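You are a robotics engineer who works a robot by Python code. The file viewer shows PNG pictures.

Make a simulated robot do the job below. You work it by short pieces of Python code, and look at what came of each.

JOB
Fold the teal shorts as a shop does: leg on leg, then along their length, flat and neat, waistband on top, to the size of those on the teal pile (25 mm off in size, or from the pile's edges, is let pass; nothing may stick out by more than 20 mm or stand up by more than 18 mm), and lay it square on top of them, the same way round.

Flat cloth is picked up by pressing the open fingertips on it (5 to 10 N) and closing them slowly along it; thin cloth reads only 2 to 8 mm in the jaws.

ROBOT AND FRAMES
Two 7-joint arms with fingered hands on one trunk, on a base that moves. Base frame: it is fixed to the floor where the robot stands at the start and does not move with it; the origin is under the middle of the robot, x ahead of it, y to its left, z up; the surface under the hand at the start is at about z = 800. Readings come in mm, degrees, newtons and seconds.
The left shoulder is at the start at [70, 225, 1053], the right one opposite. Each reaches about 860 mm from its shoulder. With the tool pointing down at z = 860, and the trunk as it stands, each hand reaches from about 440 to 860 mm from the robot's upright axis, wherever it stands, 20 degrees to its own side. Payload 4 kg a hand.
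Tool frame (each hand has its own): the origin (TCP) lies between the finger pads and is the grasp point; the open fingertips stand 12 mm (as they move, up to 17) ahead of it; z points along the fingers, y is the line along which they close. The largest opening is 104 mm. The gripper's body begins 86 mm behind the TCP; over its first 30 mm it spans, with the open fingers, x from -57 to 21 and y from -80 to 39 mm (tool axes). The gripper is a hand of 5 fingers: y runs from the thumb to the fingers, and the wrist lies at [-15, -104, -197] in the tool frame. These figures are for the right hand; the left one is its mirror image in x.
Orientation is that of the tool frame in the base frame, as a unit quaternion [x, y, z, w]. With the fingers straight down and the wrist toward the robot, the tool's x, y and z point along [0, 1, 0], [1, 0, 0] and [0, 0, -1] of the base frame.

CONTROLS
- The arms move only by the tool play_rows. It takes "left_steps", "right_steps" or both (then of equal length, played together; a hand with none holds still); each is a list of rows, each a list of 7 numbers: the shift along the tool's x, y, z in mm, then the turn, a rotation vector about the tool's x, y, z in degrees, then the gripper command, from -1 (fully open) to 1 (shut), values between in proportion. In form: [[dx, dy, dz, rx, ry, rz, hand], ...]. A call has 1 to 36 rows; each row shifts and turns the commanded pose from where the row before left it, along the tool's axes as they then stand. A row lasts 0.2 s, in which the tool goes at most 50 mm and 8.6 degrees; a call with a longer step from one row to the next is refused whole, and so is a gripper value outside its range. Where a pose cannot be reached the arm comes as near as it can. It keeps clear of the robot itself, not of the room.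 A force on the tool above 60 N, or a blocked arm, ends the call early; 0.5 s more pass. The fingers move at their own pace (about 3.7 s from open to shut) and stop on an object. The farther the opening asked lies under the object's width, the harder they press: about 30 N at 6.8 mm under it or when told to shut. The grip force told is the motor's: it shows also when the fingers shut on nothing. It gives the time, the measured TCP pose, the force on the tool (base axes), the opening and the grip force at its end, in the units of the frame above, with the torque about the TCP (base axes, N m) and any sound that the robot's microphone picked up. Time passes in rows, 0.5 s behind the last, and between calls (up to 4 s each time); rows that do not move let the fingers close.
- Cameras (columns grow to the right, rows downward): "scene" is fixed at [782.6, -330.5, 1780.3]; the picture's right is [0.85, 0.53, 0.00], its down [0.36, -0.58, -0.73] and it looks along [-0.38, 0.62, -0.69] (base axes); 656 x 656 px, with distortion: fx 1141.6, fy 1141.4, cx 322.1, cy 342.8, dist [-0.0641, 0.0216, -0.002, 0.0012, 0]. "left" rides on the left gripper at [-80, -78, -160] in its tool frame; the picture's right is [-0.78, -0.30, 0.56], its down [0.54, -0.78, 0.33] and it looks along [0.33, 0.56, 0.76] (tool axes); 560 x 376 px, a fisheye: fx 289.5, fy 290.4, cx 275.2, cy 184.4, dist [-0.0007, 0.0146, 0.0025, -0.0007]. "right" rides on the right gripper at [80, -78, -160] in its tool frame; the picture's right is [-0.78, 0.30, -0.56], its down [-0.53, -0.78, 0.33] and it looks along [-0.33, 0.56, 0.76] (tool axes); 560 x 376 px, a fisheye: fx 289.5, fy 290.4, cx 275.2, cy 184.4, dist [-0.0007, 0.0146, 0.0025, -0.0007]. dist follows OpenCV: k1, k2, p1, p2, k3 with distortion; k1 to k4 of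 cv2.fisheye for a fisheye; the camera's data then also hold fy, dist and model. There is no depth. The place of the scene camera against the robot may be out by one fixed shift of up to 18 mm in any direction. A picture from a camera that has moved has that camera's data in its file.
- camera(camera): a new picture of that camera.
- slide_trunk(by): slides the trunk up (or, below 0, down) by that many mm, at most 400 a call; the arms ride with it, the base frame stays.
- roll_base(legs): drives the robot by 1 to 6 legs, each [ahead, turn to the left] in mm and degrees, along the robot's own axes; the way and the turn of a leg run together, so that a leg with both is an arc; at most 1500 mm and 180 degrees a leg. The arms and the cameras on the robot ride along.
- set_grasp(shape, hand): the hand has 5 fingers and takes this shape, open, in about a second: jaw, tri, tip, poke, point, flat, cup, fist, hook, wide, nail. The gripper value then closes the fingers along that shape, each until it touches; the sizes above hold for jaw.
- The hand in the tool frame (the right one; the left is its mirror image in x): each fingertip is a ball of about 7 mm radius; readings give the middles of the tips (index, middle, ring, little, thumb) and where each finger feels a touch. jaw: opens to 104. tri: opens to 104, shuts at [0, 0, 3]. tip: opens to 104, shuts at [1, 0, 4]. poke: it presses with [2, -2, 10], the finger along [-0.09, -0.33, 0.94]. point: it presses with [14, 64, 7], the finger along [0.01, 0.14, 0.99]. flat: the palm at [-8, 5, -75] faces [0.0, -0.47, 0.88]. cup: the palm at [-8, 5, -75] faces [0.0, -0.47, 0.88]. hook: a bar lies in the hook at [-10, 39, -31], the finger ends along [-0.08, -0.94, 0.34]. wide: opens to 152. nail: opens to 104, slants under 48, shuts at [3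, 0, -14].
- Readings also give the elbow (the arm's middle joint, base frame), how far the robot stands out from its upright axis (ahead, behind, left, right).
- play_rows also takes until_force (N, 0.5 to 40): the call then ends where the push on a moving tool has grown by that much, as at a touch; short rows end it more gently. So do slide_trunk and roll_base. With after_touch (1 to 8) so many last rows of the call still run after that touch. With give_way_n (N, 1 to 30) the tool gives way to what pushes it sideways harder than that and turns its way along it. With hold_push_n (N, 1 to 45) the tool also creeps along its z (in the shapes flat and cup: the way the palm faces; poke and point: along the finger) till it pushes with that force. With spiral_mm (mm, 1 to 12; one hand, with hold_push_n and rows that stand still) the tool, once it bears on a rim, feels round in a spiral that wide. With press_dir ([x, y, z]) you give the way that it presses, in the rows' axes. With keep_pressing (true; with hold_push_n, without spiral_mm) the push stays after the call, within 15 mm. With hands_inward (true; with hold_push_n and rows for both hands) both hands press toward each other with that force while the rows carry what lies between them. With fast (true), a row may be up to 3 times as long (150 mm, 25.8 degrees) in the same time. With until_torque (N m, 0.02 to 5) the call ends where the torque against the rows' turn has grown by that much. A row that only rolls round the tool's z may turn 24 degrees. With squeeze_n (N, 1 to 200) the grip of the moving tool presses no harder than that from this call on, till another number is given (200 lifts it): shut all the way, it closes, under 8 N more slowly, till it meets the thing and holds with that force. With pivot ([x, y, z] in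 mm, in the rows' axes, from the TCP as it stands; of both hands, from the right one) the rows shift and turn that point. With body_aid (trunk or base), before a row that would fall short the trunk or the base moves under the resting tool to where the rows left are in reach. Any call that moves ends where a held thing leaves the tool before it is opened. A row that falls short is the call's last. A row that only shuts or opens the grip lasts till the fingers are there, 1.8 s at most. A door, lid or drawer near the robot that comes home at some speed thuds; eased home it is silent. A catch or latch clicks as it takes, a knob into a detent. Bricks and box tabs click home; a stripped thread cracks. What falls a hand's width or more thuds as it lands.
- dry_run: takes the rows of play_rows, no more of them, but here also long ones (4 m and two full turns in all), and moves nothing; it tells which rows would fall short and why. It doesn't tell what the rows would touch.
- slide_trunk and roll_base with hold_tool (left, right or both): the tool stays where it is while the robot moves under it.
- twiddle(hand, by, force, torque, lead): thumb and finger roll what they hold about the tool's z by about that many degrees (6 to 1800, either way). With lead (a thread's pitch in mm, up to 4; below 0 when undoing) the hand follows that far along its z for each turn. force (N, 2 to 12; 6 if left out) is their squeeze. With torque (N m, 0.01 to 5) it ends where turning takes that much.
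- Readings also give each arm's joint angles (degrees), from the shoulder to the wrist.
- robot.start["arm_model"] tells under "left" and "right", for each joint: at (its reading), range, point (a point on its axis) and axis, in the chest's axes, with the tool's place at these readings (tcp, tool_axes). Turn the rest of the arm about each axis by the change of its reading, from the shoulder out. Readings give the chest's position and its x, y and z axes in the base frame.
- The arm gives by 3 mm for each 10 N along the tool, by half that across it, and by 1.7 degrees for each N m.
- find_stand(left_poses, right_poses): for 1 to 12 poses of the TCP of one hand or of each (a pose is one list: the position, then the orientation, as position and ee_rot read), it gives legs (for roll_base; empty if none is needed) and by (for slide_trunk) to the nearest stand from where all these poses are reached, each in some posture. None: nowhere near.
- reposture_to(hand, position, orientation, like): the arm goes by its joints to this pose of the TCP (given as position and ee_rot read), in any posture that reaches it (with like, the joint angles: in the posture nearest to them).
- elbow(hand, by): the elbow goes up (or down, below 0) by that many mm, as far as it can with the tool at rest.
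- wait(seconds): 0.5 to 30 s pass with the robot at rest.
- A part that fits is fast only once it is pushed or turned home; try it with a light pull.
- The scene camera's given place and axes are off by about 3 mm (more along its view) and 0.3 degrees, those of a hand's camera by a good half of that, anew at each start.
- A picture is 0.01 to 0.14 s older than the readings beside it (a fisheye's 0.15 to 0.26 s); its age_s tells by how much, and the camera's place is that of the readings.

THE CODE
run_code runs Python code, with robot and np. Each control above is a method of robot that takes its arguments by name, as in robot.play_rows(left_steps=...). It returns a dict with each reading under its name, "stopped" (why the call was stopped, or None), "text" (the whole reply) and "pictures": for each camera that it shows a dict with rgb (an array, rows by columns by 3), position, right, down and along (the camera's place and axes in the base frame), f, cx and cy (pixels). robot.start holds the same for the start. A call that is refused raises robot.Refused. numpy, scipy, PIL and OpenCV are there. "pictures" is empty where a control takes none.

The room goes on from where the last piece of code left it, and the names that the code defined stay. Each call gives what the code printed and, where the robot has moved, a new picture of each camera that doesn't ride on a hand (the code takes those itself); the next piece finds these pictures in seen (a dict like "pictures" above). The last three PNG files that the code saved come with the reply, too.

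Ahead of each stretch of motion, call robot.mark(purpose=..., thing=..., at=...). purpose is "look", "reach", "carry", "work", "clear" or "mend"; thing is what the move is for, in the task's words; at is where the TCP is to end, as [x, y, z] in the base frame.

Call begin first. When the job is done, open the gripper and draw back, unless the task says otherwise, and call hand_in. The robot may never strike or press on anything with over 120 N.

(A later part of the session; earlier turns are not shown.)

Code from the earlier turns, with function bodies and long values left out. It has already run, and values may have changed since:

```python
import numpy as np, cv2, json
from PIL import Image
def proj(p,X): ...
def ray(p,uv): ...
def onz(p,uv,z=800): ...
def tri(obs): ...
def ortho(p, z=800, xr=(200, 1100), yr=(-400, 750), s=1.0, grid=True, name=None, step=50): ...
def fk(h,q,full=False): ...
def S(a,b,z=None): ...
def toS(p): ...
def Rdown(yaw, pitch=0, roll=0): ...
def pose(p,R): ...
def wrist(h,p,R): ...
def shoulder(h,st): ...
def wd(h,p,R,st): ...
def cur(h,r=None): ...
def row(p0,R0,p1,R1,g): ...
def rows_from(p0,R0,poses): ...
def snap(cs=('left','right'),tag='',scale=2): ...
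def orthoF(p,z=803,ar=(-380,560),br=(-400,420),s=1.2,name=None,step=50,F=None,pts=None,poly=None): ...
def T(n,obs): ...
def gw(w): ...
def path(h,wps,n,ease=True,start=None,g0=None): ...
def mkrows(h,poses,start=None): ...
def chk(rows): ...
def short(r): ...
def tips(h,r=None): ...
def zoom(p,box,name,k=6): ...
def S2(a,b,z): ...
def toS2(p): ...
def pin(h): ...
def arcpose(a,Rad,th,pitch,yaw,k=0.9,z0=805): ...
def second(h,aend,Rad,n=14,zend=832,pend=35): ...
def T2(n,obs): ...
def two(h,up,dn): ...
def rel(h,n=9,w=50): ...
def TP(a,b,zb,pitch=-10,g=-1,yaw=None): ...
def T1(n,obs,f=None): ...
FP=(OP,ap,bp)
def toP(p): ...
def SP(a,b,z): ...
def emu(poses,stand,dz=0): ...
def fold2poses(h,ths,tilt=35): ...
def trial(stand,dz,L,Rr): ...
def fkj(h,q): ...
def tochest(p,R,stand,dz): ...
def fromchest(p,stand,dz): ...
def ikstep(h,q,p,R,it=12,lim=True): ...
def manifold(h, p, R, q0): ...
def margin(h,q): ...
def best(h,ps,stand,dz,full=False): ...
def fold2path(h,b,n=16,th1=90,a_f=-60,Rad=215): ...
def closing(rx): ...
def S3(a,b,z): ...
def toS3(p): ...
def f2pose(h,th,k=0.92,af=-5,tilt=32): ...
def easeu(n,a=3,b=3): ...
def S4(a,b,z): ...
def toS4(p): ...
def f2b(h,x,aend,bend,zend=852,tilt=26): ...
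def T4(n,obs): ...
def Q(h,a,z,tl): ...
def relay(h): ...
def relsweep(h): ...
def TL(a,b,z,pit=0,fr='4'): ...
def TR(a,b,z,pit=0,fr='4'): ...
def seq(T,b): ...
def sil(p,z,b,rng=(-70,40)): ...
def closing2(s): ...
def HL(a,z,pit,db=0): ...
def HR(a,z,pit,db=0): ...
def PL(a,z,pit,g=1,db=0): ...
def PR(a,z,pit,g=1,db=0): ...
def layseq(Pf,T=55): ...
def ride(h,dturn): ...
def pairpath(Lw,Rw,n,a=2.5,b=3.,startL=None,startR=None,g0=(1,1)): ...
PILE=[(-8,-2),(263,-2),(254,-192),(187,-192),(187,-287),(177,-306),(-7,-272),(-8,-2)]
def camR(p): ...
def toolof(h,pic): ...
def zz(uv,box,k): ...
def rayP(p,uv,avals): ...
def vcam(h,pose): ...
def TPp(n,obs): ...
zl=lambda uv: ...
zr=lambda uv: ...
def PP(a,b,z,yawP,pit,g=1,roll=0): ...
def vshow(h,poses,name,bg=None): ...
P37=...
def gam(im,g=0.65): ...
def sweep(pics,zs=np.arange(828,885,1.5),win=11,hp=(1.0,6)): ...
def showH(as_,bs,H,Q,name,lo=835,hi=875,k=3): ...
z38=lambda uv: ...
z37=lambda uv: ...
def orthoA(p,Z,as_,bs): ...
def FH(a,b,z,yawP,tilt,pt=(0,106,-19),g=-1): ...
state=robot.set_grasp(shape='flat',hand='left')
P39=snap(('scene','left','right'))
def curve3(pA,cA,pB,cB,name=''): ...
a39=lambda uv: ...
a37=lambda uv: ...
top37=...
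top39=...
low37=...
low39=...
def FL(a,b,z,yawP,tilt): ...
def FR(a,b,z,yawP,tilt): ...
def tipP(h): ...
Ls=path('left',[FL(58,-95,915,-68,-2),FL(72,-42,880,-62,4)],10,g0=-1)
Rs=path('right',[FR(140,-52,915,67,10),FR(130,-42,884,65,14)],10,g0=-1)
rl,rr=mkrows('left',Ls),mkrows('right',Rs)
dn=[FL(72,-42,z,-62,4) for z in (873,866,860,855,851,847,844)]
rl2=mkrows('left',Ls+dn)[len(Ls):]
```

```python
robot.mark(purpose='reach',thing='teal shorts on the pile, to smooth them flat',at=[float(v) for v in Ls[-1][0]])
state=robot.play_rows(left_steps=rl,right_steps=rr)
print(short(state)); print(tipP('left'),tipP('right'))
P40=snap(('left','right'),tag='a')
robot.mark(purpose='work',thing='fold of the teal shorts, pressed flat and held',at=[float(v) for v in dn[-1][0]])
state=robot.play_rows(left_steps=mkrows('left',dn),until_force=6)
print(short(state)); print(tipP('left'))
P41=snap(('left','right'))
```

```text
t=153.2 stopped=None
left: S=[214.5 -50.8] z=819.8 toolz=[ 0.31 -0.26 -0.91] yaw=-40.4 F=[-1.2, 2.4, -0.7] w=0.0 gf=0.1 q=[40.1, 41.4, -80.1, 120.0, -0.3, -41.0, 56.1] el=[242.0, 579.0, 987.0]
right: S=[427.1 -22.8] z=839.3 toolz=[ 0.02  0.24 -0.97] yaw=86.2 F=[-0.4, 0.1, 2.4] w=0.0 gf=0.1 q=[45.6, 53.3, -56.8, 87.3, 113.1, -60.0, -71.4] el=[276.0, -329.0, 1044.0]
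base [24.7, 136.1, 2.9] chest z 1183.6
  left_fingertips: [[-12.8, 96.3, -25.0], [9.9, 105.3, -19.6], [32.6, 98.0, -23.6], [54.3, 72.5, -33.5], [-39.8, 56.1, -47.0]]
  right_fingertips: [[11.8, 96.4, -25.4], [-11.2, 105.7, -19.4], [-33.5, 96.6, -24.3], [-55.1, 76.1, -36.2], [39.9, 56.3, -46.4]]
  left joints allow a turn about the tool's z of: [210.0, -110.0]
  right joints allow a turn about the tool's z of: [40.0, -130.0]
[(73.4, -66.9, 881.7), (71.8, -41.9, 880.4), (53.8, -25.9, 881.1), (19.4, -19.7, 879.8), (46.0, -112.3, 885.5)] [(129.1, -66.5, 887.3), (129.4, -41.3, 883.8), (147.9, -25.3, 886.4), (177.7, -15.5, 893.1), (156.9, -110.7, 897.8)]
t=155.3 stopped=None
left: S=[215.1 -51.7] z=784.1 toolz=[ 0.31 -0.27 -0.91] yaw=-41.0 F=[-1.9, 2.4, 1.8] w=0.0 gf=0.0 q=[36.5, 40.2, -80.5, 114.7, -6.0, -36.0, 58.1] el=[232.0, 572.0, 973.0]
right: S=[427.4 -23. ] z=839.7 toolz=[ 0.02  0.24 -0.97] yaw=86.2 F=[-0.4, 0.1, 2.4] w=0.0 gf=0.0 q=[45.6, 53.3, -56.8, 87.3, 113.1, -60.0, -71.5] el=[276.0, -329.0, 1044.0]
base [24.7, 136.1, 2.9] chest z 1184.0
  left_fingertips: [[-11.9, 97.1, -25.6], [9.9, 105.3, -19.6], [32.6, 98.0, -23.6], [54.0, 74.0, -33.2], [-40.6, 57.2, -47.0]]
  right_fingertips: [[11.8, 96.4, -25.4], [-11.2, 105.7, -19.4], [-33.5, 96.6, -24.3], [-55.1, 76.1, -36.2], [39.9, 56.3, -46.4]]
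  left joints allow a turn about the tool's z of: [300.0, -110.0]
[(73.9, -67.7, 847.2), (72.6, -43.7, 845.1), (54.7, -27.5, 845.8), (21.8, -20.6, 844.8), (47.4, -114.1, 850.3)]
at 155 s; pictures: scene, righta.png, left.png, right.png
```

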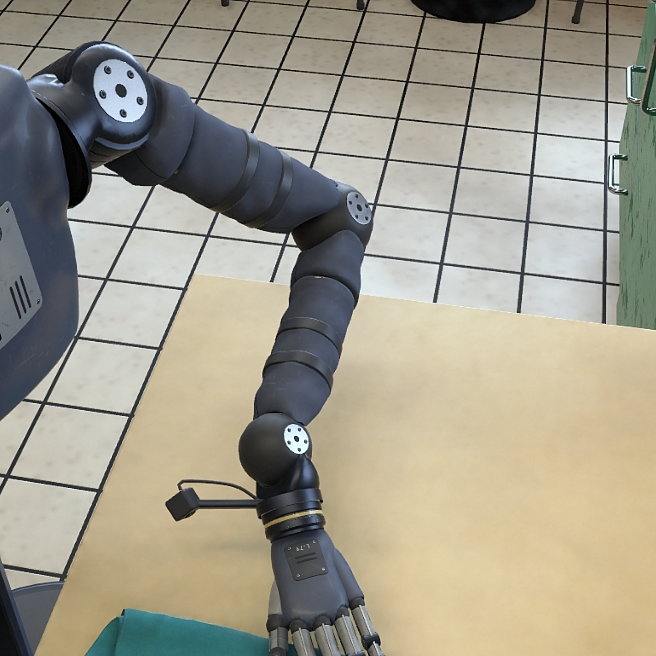

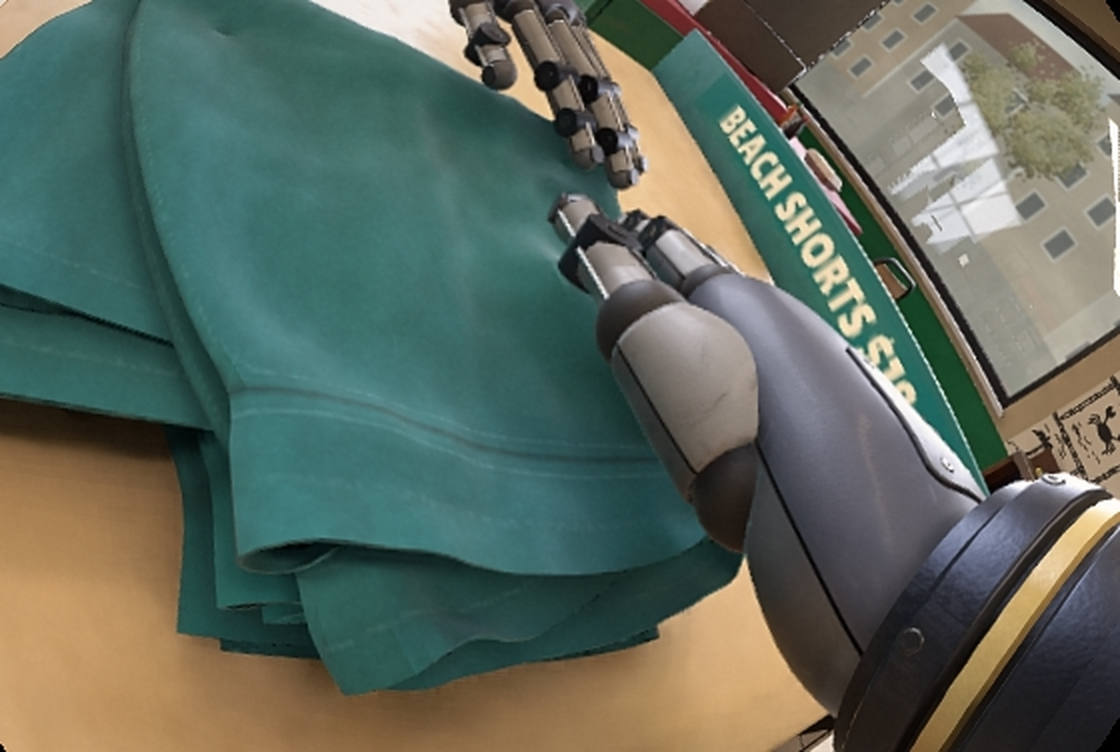

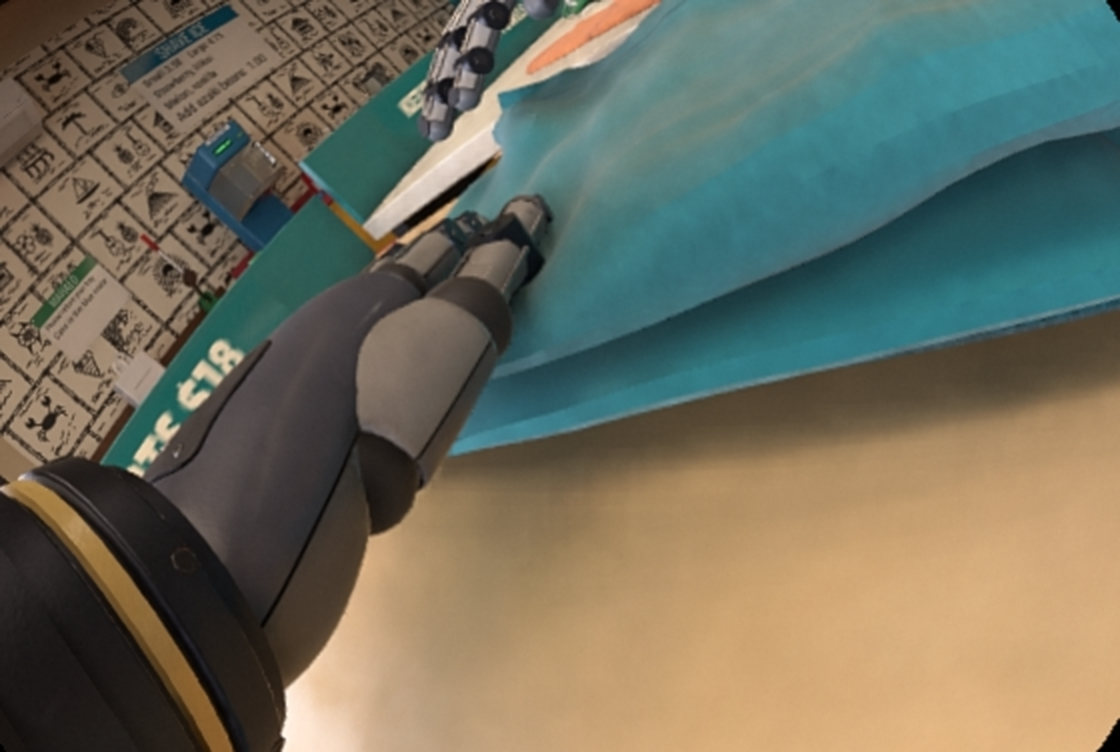

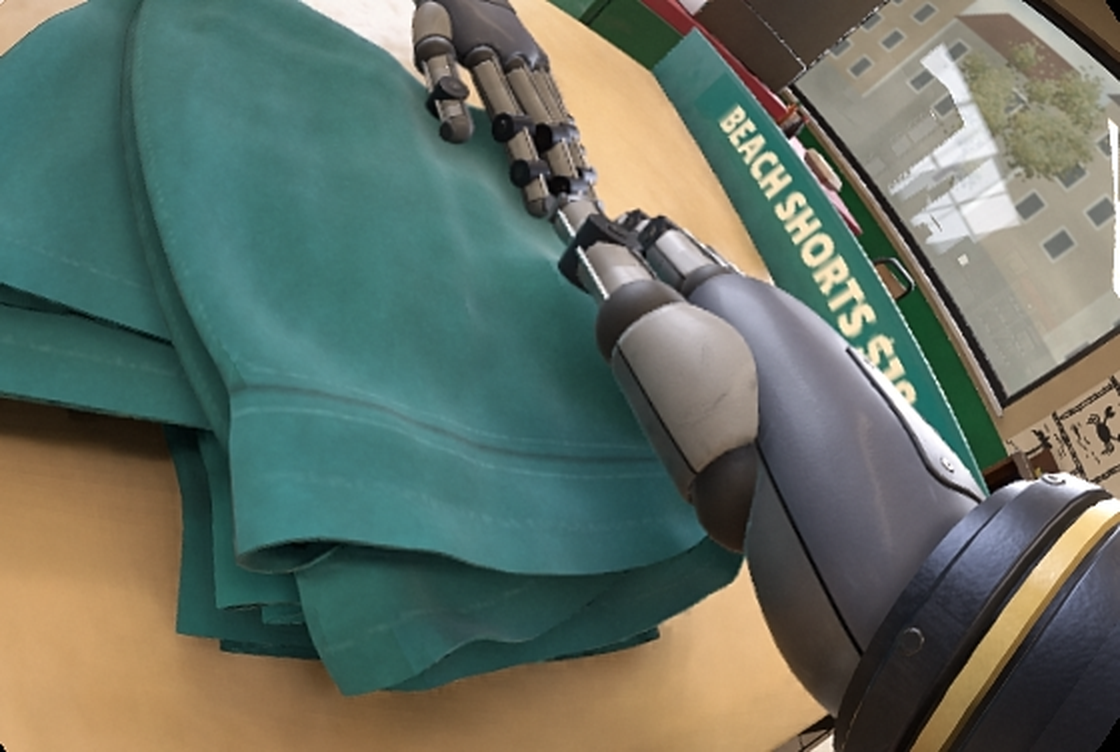

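```python
R1=path('right',[FR(131,-42,852,65,14)],4,g0=-1)
R2=path('right',[FR(175,-43,851,65,13),FR(215,-44,849,65,11),FR(236,-45,847,65,10)],11,g0=-1,start=R1[-1][:2])
p0,R0=cur('left')
Ls=[(p0-[0,0,min(2.0,0.7*(i+1))],R0,-1) for i in range(len(R1)+len(R2))]
rl,rr=mkrows('left',Ls),mkrows('right',R1+R2); print(chk(rl),chk(rr))
d=robot.dry_run(left_steps=rl,right_steps=rr)['text']; print(d)
if d.startswith('every row'):
    robot.mark(purpose='work',thing='ridge in the teal shorts, smoothed toward the waistband',at=[float(v) for v in R2[-1][0]])
    state=robot.play_rows(left_steps=rl,right_steps=rr)
    print(short(state)); print(tipP('left'),tipP('right'))
    P42=snap(('left','right'))
```

```text
(np.float64(0.7), np.float64(0.0)) (np.float64(11.7), np.float64(0.6))
every row is in reach
left fingertips at the last pose, as now bent (base frame): [[519.0, 101.0, 843.0], [541.0, 111.0, 843.0], [549.0, 134.0, 843.0], [543.0, 167.0, 843.0], [466.0, 109.0, 847.0]]
right fingertips at the last pose, as now bent (base frame): [[575.0, -52.0, 849.0], [599.0, -42.0, 847.0], [620.0, -53.0, 849.0], [641.0, -79.0, 855.0], [544.0, -95.0, 858.0]]
t=158.8 stopped=None
left: S=[215. -52.] z=781.9 toolz=[ 0.31 -0.27 -0.91] yaw=-41.0 F=[-1.6, 1.5, 1.7] w=96.1 gf=0.1 q=[36.2, 40.1, -80.5, 114.4, -6.2, -35.7, 58.1] el=[231.1, 572.0, 972.0]
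right: S=[530.5 -11.3] z=795.9 toolz=[ 0.02  0.31 -0.95] yaw=86.4 F=[0.1, -0.4, 0.7] w=0.0 gf=0.1 q=[44.7, 48.8, -51.7, 59.0, 122.0, -74.7, -95.1] el=[287.0, -312.0, 1030.0]
base [24.7, 136.1, 2.9] chest z 1183.9
  left_fingertips: [[-11.9, 96.2, -24.7], [10.0, 105.7, -19.3], [32.9, 96.9, -23.7], [55.2, 75.4, -36.4], [-36.7, 58.0, -47.3]]
  right_fingertips: [[11.8, 96.4, -25.4], [-11.2, 105.7, -19.4], [-33.8, 97.9, -23.7], [-55.1, 76.1, -36.2], [39.9, 56.3, -46.4]]
  left joints allow a turn about the tool's z of: [300.0, -110.0]
  right joints allow a turn about the tool's z of: [50.0, -90.0]
[(73.4, -68.1, 843.7), (72.9, -43.6, 842.7), (53.5, -27.9, 843.1), (21.2, -19.7, 846.0), (46.0, -110.5, 848.7)] [(236.4, -70.3, 850.0), (236.3, -45.0, 847.1), (253.8, -28.1, 848.7), (285.1, -19.1, 853.7), (265.1, -114.6, 857.6)]
at 159 s; pictures: scene, left.png, right.png
```

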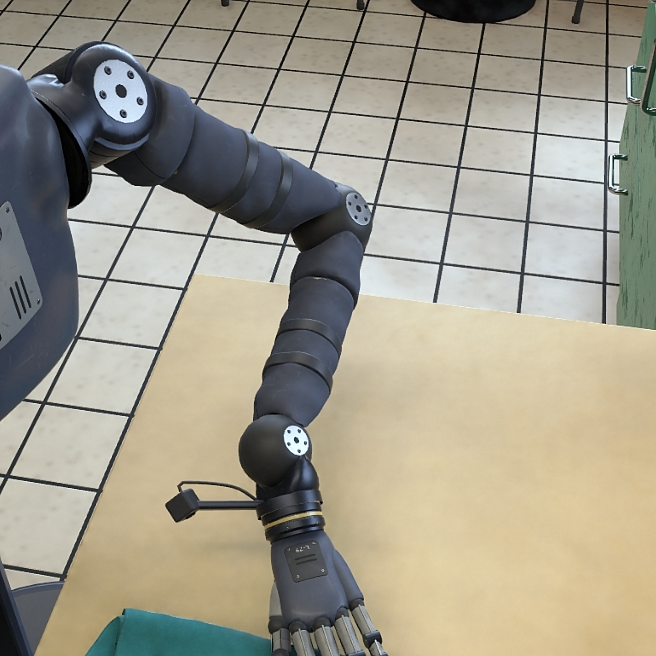

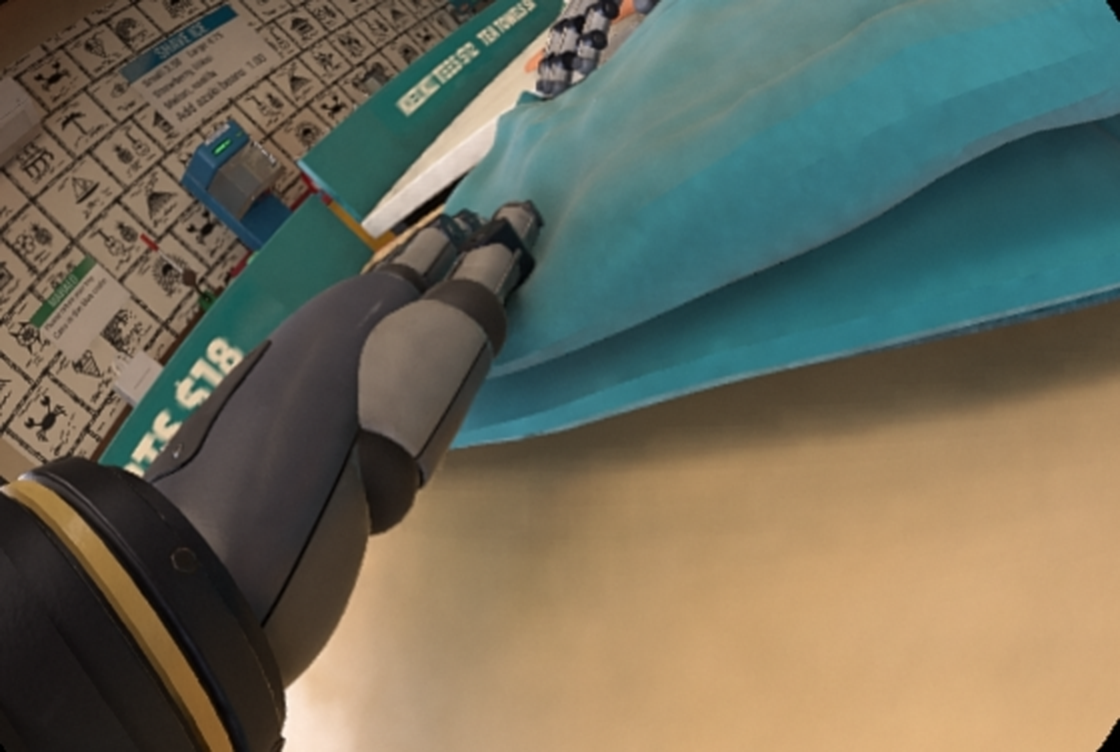

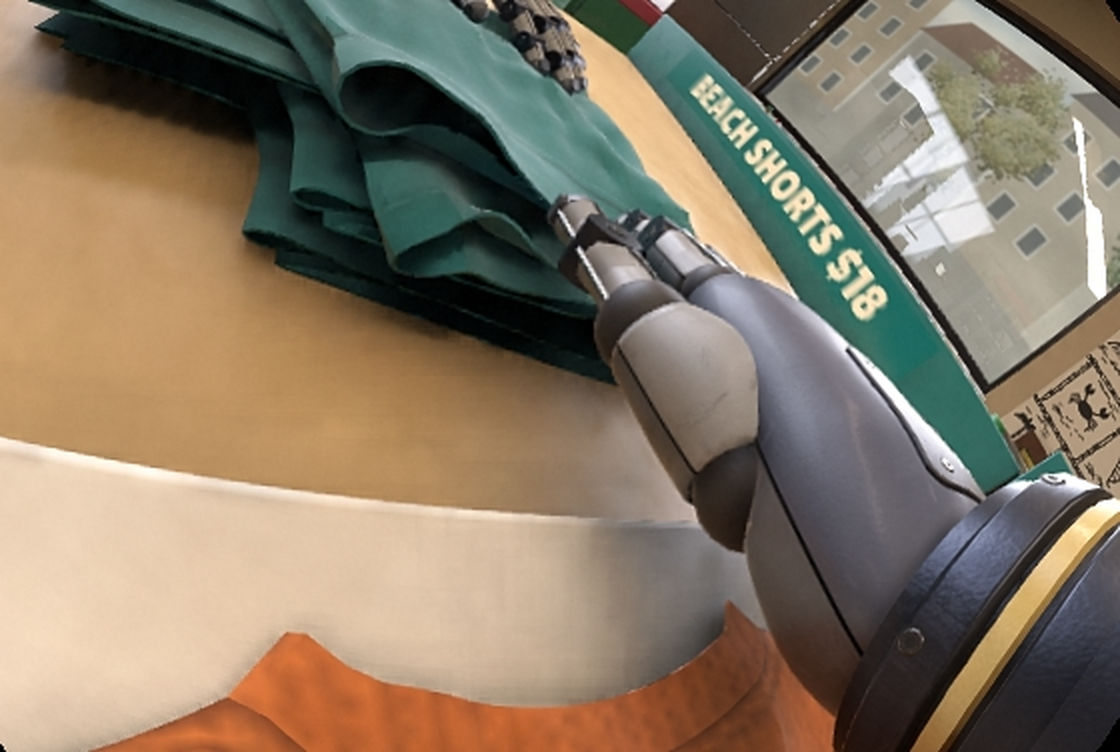

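```python
Rs=path('right',[FR(235,-46,875,65,10),FR(205,-75,960,69,3)],7,g0=-1)
rr=mkrows('right',Rs); print(chk(rr))
robot.mark(purpose='clear',thing='waistband of the teal shorts',at=[float(v) for v in Rs[-1][0]])
state=robot.play_rows(right_steps=rr)
print(short(state)); print(tipP('left'),tipP('right'))
P43=snap(('left','right'))
print(toP(P43['right']['position']),P43['right']['position'][2])
```

```text
(np.float64(22.2), np.float64(2.1))
t=160.8 stopped=None
left: S=[215.  -52.1] z=781.9 toolz=[ 0.31 -0.26 -0.91] yaw=-41.0 F=[-1.5, 1.3, 1.8] w=0.0 gf=0.0 q=[36.3, 40.2, -80.5, 114.6, -6.1, -35.8, 58.0] el=[232.0, 572.0, 972.0]
right: S=[498.9 -38. ] z=897.3 toolz=[ 0.    0.42 -0.91] yaw=90.4 F=[0.5, -0.7, 1.3] w=0.0 gf=0.0 q=[44.8, 58.2, -48.3, 77.3, 130.1, -75.8, -86.8] el=[260.0, -348.0, 1060.0]
base [24.7, 136.1, 2.9] chest z 1182.9
  left_fingertips: [[-12.0, 95.1, -22.6], [10.0, 105.7, -19.3], [32.9, 96.9, -23.7], [55.2, 75.4, -36.4], [-36.5, 57.9, -47.3]]
  right_fingertips: [[11.8, 96.4, -25.4], [-11.2, 105.7, -19.4], [-33.8, 97.9, -23.7], [-55.1, 76.1, -36.2], [39.9, 56.3, -46.4]]
  right joints allow a turn about the tool's z of: [60.0, -100.0]
[(73.4, -68.4, 841.3), (72.9, -43.8, 842.6), (53.6, -28.1, 843.2), (21.2, -19.9, 846.1), (45.9, -110.6, 848.6)] [(206.4, -101.2, 960.9), (204.4, -75.8, 959.5), (220.8, -57.9, 960.3), (251.8, -47.0, 962.5), (238.5, -143.7, 962.9)]
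[ 383.  -241.4] 1009.6
at 161 s; pictures: scene, left.png, right.png
```

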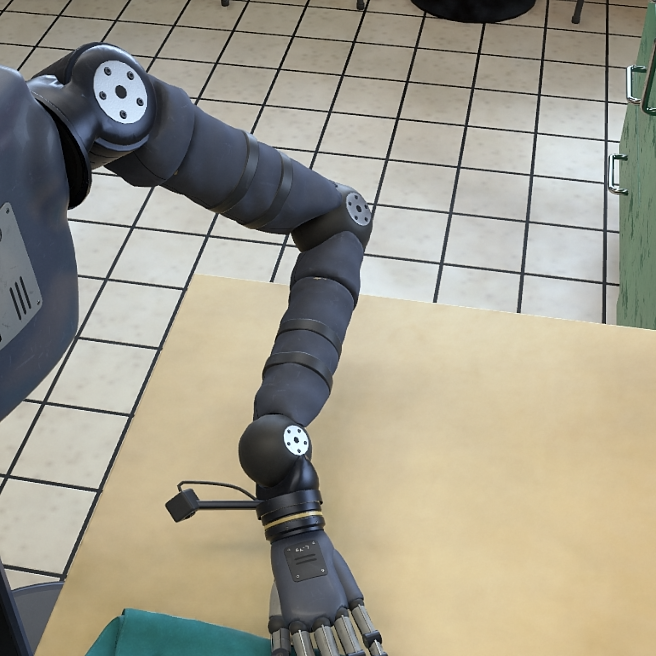

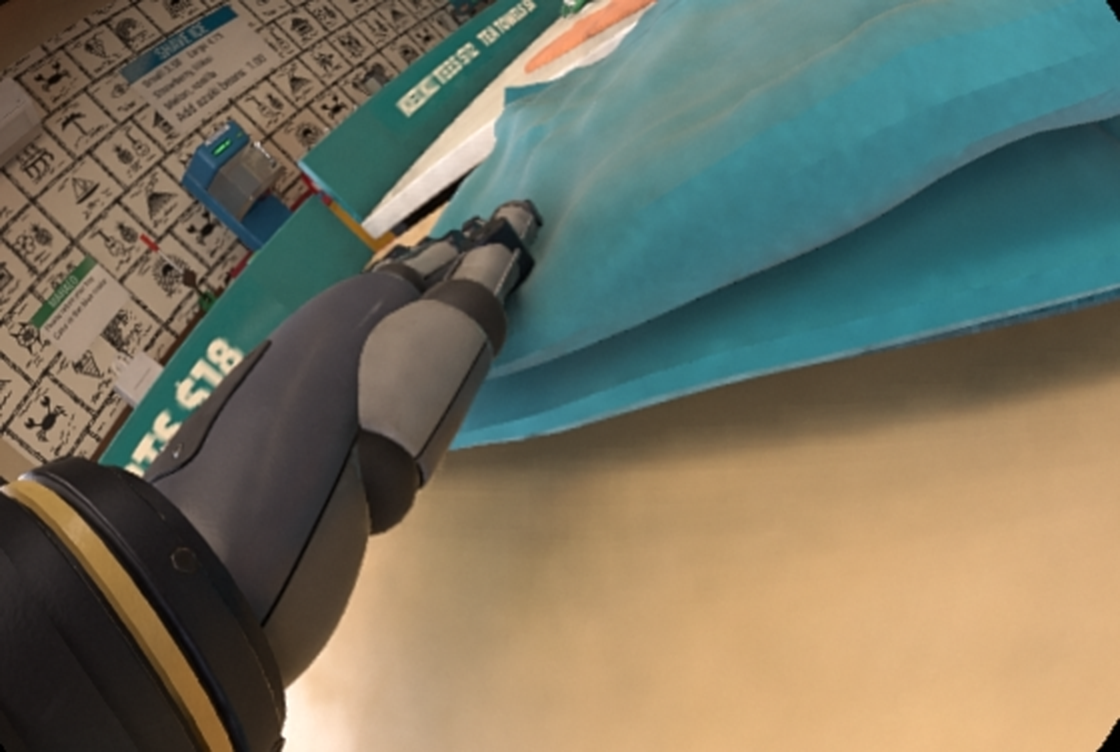

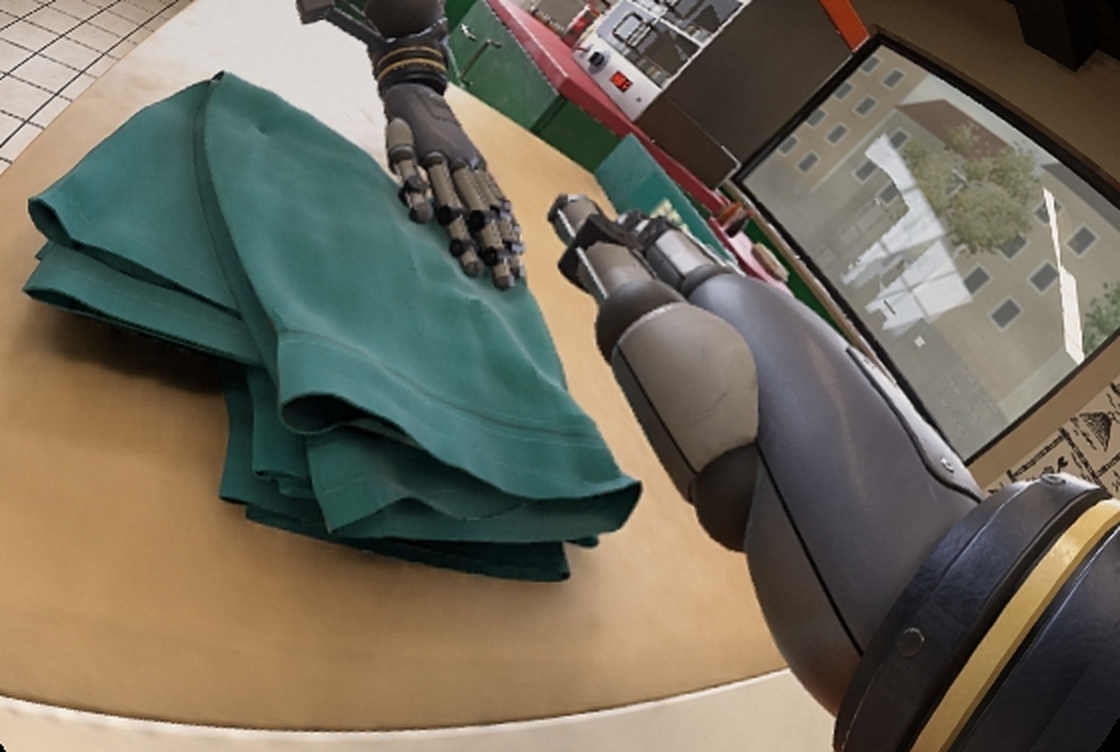

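```python
u2=lambda uv: np.array(uv)/2-0.25
gam(zoom(P43['left'],(225,0,345,100),None,9)).save('z3.png')
gam(zoom(P43['right'],(130,130,335,300),None,6)).save('z1.png')
A=gam(orthoF(P39['right'],850,(-20,310),(-340,40),1.9,None,F=FP,poly=[PILE])); B=gam(orthoF(P43['right'],850,(-20,310),(-340,40),1.9,None,F=FP,poly=[PILE]))
W=Image.new('RGB',(A.width*2,A.height)); W.paste(A,(0,0)); W.paste(B,(A.width,0)); W.save('z2.png')
TPp('far corner now',[(P43['left'],u2((505,88))),(P43['right'],u2((640,481)))])
TPp('far corner before',[(P41['left'],u2((500,94))),(P39['right'],u2((631,540)))])
```

```text
far corner now [243.8  -8.8] 866.7 [0.4, 0.4]
far corner before [235.7  -7.5] 868.7 [0.8, 0.8]
at 161 s; pictures: z3.png, z1.png, z2.png
```

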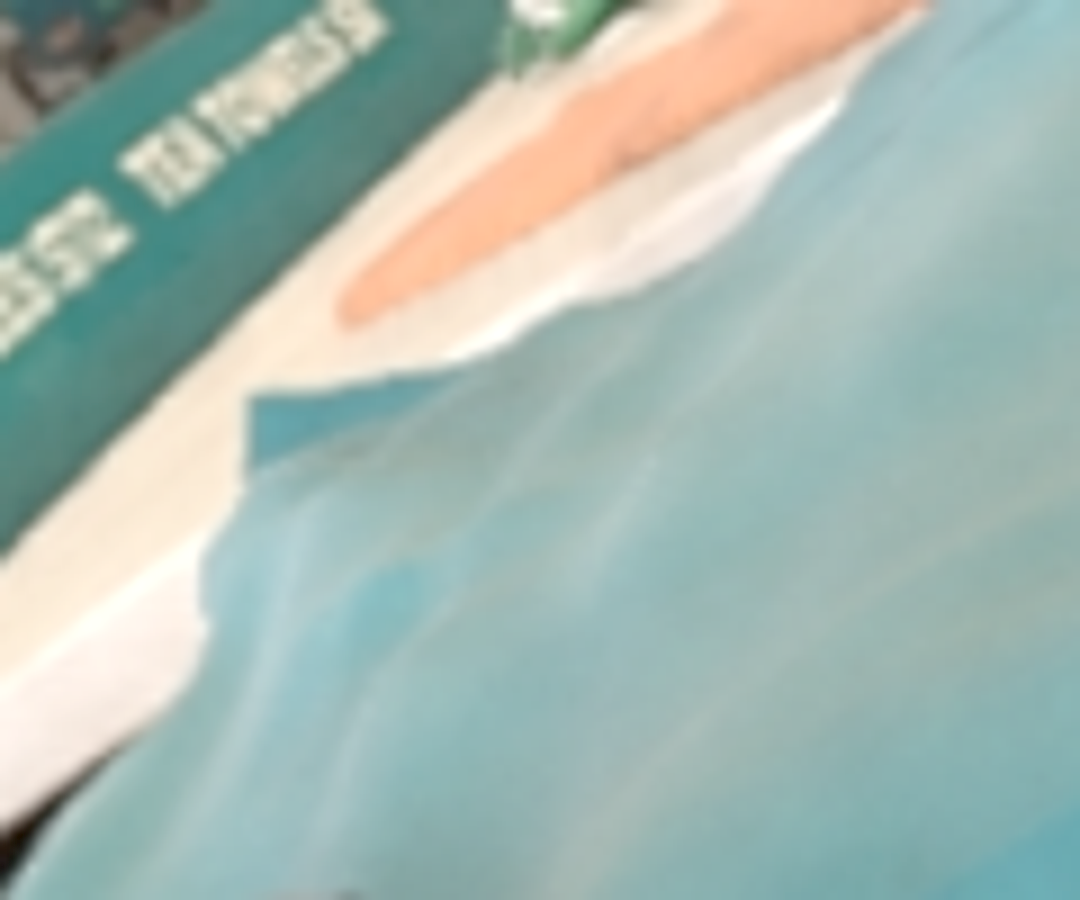

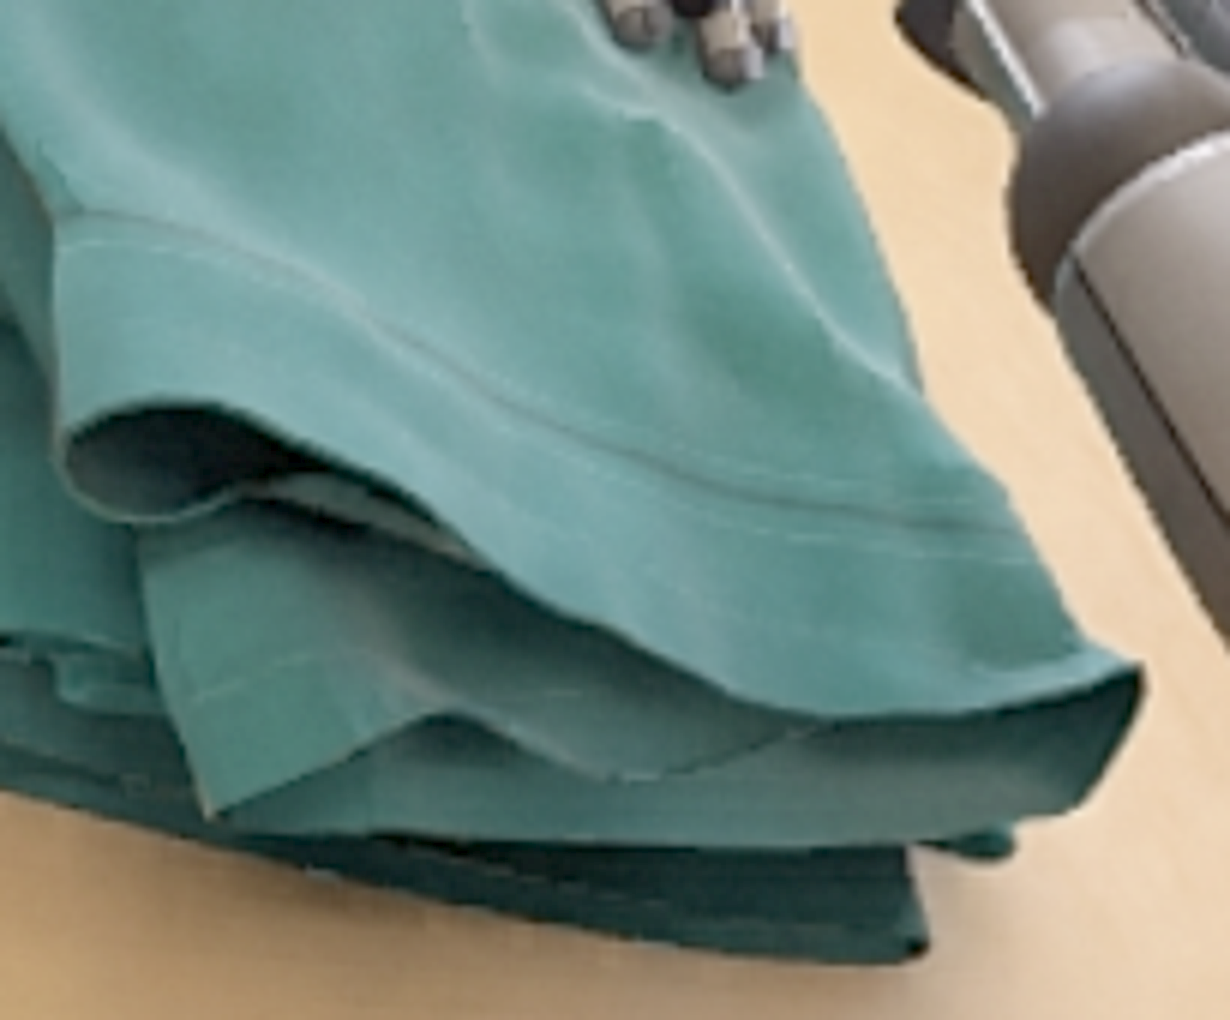

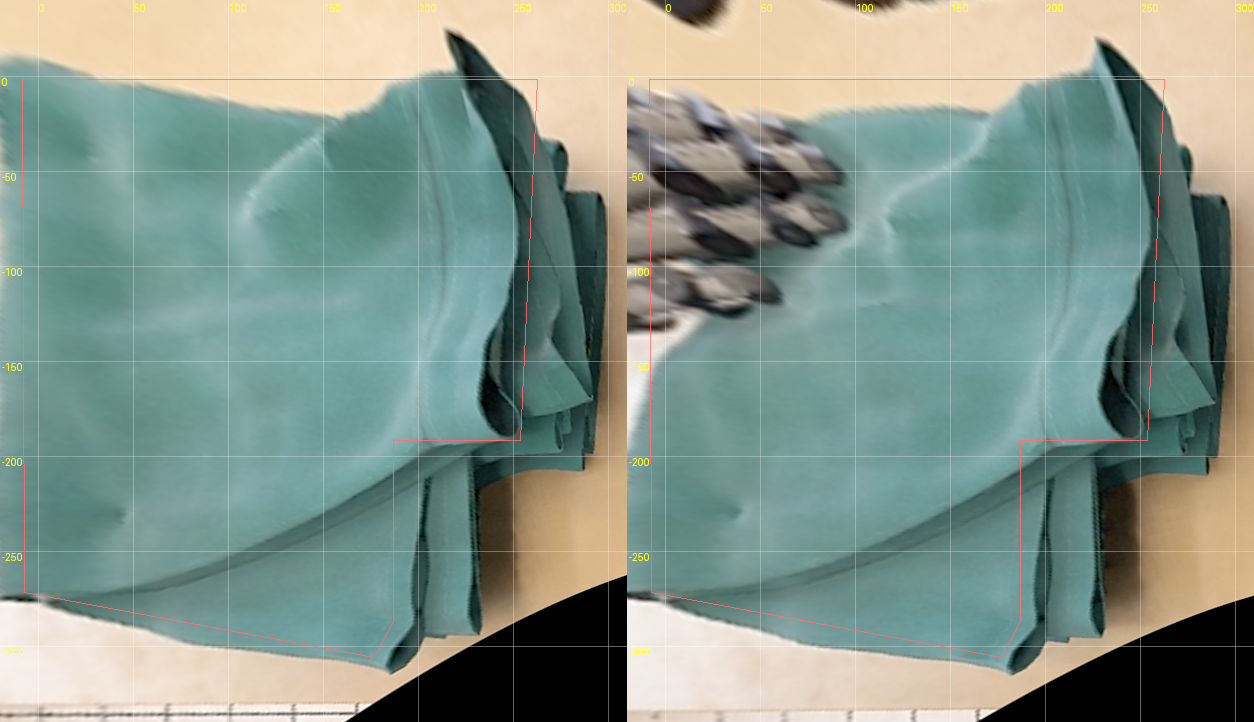

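```python
Ls=path('left',[FL(72,-42,880,-62,4)],4,g0=-1)
rl=mkrows('left',Ls); print(chk(rl))
robot.mark(purpose='clear',thing='fold of the teal shorts',at=[float(v) for v in Ls[-1][0]])
state=robot.play_rows(left_steps=rl)
print(short(state)); print(tipP('left'))
P44=snap(('left','right'))
W=Image.new('RGB',(1120,1000))
W.paste(gam(zoom(P40['left'],(200,0,560,250),None,3)).crop((0,100,1080,600)),(0,0)); W.paste(gam(zoom(P44['left'],(200,0,560,250),None,3)).crop((0,100,1080,600)),(0,500)); W.save('z1.png')
```

```text
(np.float64(13.6), np.float64(0.1))
t=162.0 stopped=None
left: S=[214.4 -51.2] z=818.7 toolz=[ 0.31 -0.26 -0.91] yaw=-40.4 F=[-1.6, 2.2, -1.3] w=96.1 gf=0.0 q=[40.1, 41.5, -80.2, 120.0, -0.5, -40.9, 56.2] el=[242.0, 579.0, 986.0]
right: S=[498.9 -37.6] z=897.2 toolz=[ 0.    0.42 -0.91] yaw=90.4 F=[0.6, -0.7, 1.3] w=0.0 gf=0.1 q=[44.8, 58.1, -48.3, 77.3, 130.1, -75.8, -86.8] el=[260.0, -348.0, 1060.0]
base [24.7, 136.1, 2.9] chest z 1182.9
  left_fingertips: [[-12.4, 96.3, -24.7], [10.1, 105.8, -20.3], [32.9, 96.9, -23.7], [54.7, 74.8, -36.2], [-40.5, 57.4, -47.2]]
  right_fingertips: [[11.8, 96.4, -25.4], [-11.2, 105.7, -19.4], [-33.8, 97.9, -23.7], [-55.1, 76.1, -36.2], [39.9, 56.3, -46.4]]
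  left joints allow a turn about the tool's z of: [210.0, -110.0]
[(73.2, -66.8, 880.3), (71.7, -42.0, 880.2), (52.6, -26.5, 879.7), (20.0, -19.2, 882.1), (47.1, -112.7, 885.1)]
at 162 s; pictures: scene, left.png, right.png, z1.png
```

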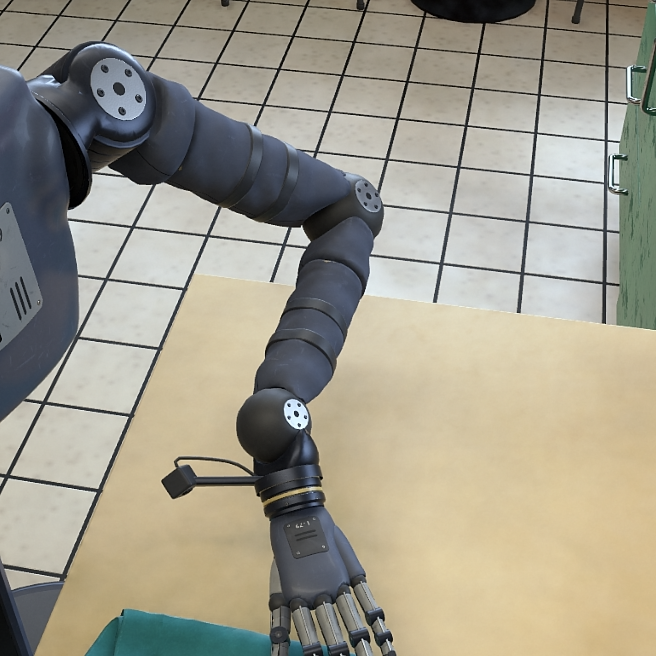

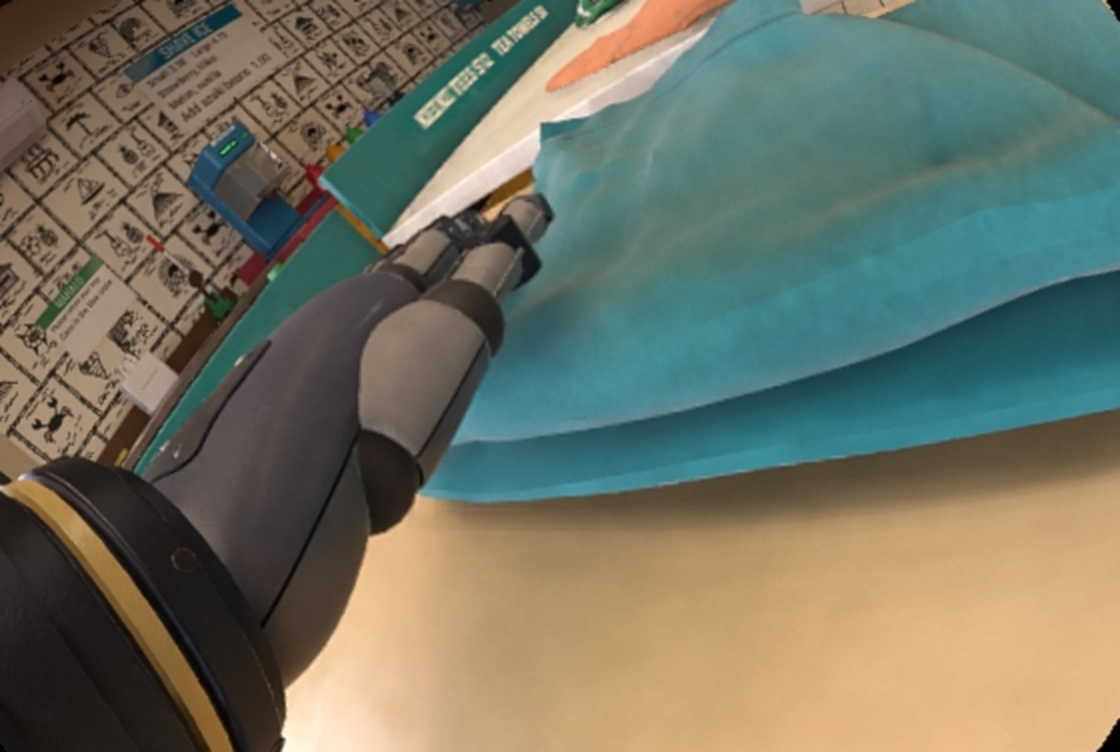

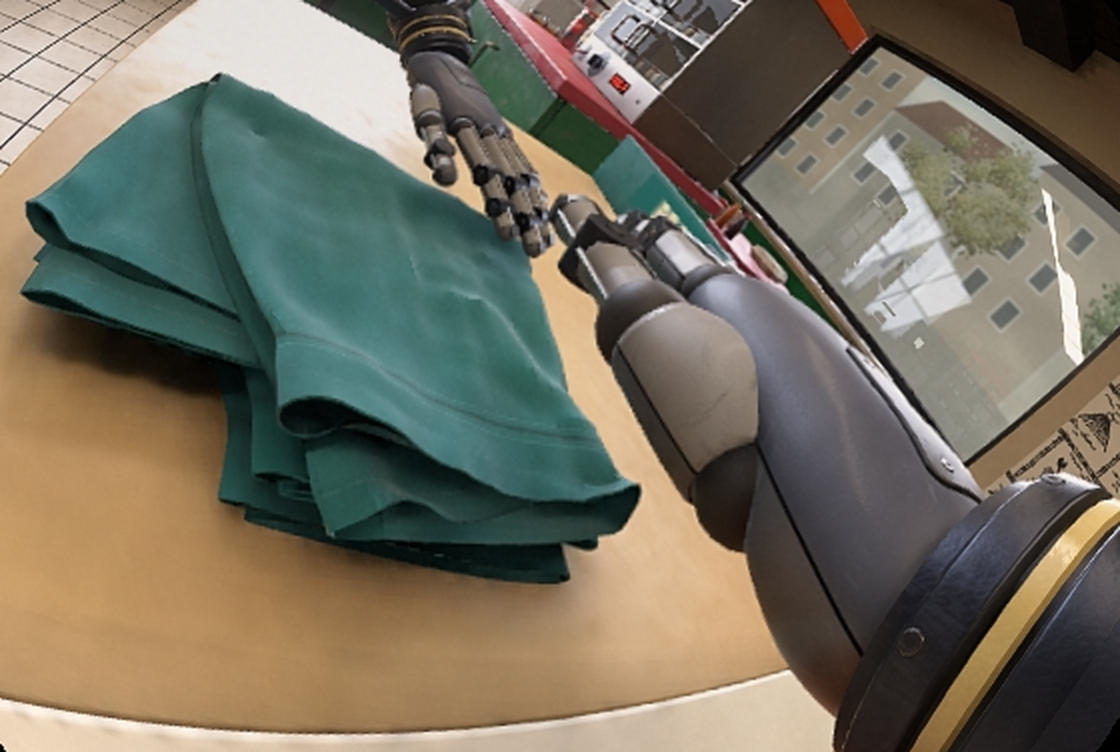

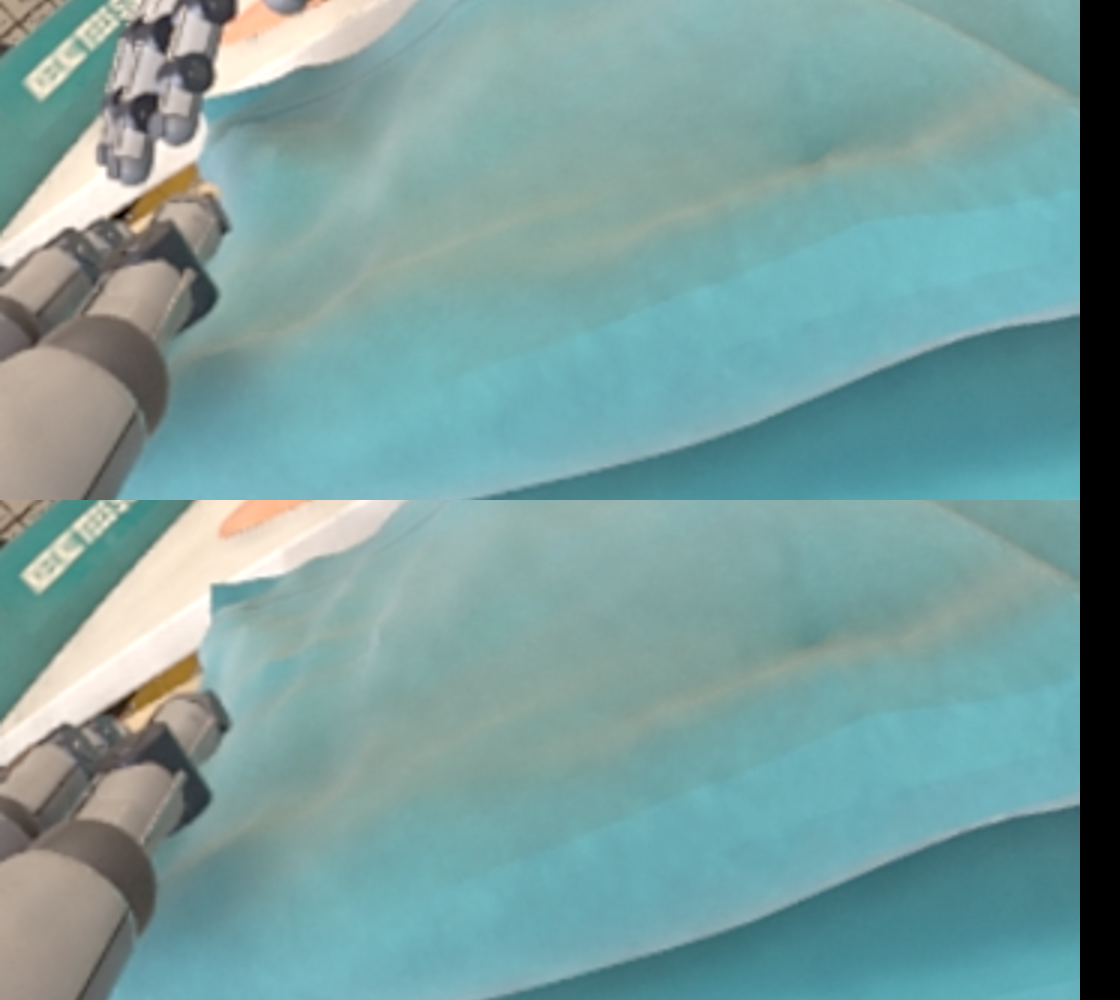

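```python
def crest(p,a,bs_=range(-270,0,15),zs=np.arange(900,835,-0.25)):
    out=[]
    g=p['rgb'].astype(np.float32); T=g[...,1]-g[...,0]
    for b in bs_:
        X=np.array([SP(a,b,z) for z in zs]); uv=proj(p,X).astype(np.float32)
        v=cv2.remap(T,uv[None,:,0],uv[None,:,1],cv2.INTER_LINEAR)[0]
        hi=np.median(v[-30:]); k=np.argmax(v>0.5*(hi+min(np.median(v[:20]),0)))
        out.append(f'{zs[k]-800:.1f}')
    return ' '.join(out)
print(list(range(-270,0,15)))
for n,P in (('P39',P39),('P44',P44)): print(n,crest(P['right'],20))
sc=robot.camera(camera='scene')['pictures']['scene']
for n,p in (('P39s',P39['scene']),('now s',sc)): print(n,crest(p,15,range(-270,-120,15),zs=np.arange(920,835,-0.25)))
A=gam(orthoF(P39['right'],850,(-60,310),(-340,50),1.7,None,F=FP,poly=[PILE])); B=gam(orthoF(P44['right'],850,(-60,310),(-340,50),1.7,None,F=FP,poly=[PILE]))
W=Image.new('RGB',(A.width*2,A.height)); W.paste(A,(0,0)); W.paste(B,(A.width,0)); W.save('z2.png')
```

```text
[-270, -255, -240, -225, -210, -195, -180, -165, -150, -135, -120, -105, -90, -75, -60, -45, -30, -15]
P39 63.8 66.5 67.8 67.8 67.8 67.0 66.2 66.8 67.0 66.5 66.0 66.0 66.5 66.0 66.0 68.2 68.0 65.8
P44 62.0 66.0 67.0 66.5 66.2 65.0 63.5 63.5 63.0 60.8 59.8 60.0 60.5 59.5 58.5 54.8 50.8 52.5
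P39s 70.8 71.5 72.2 72.2 72.8 72.2 72.0 71.0 71.0 68.5
now s 70.5 71.5 71.8 71.5 71.8 71.0 70.2 69.5 68.5 66.5
at 162 s; pictures: z2.png
```

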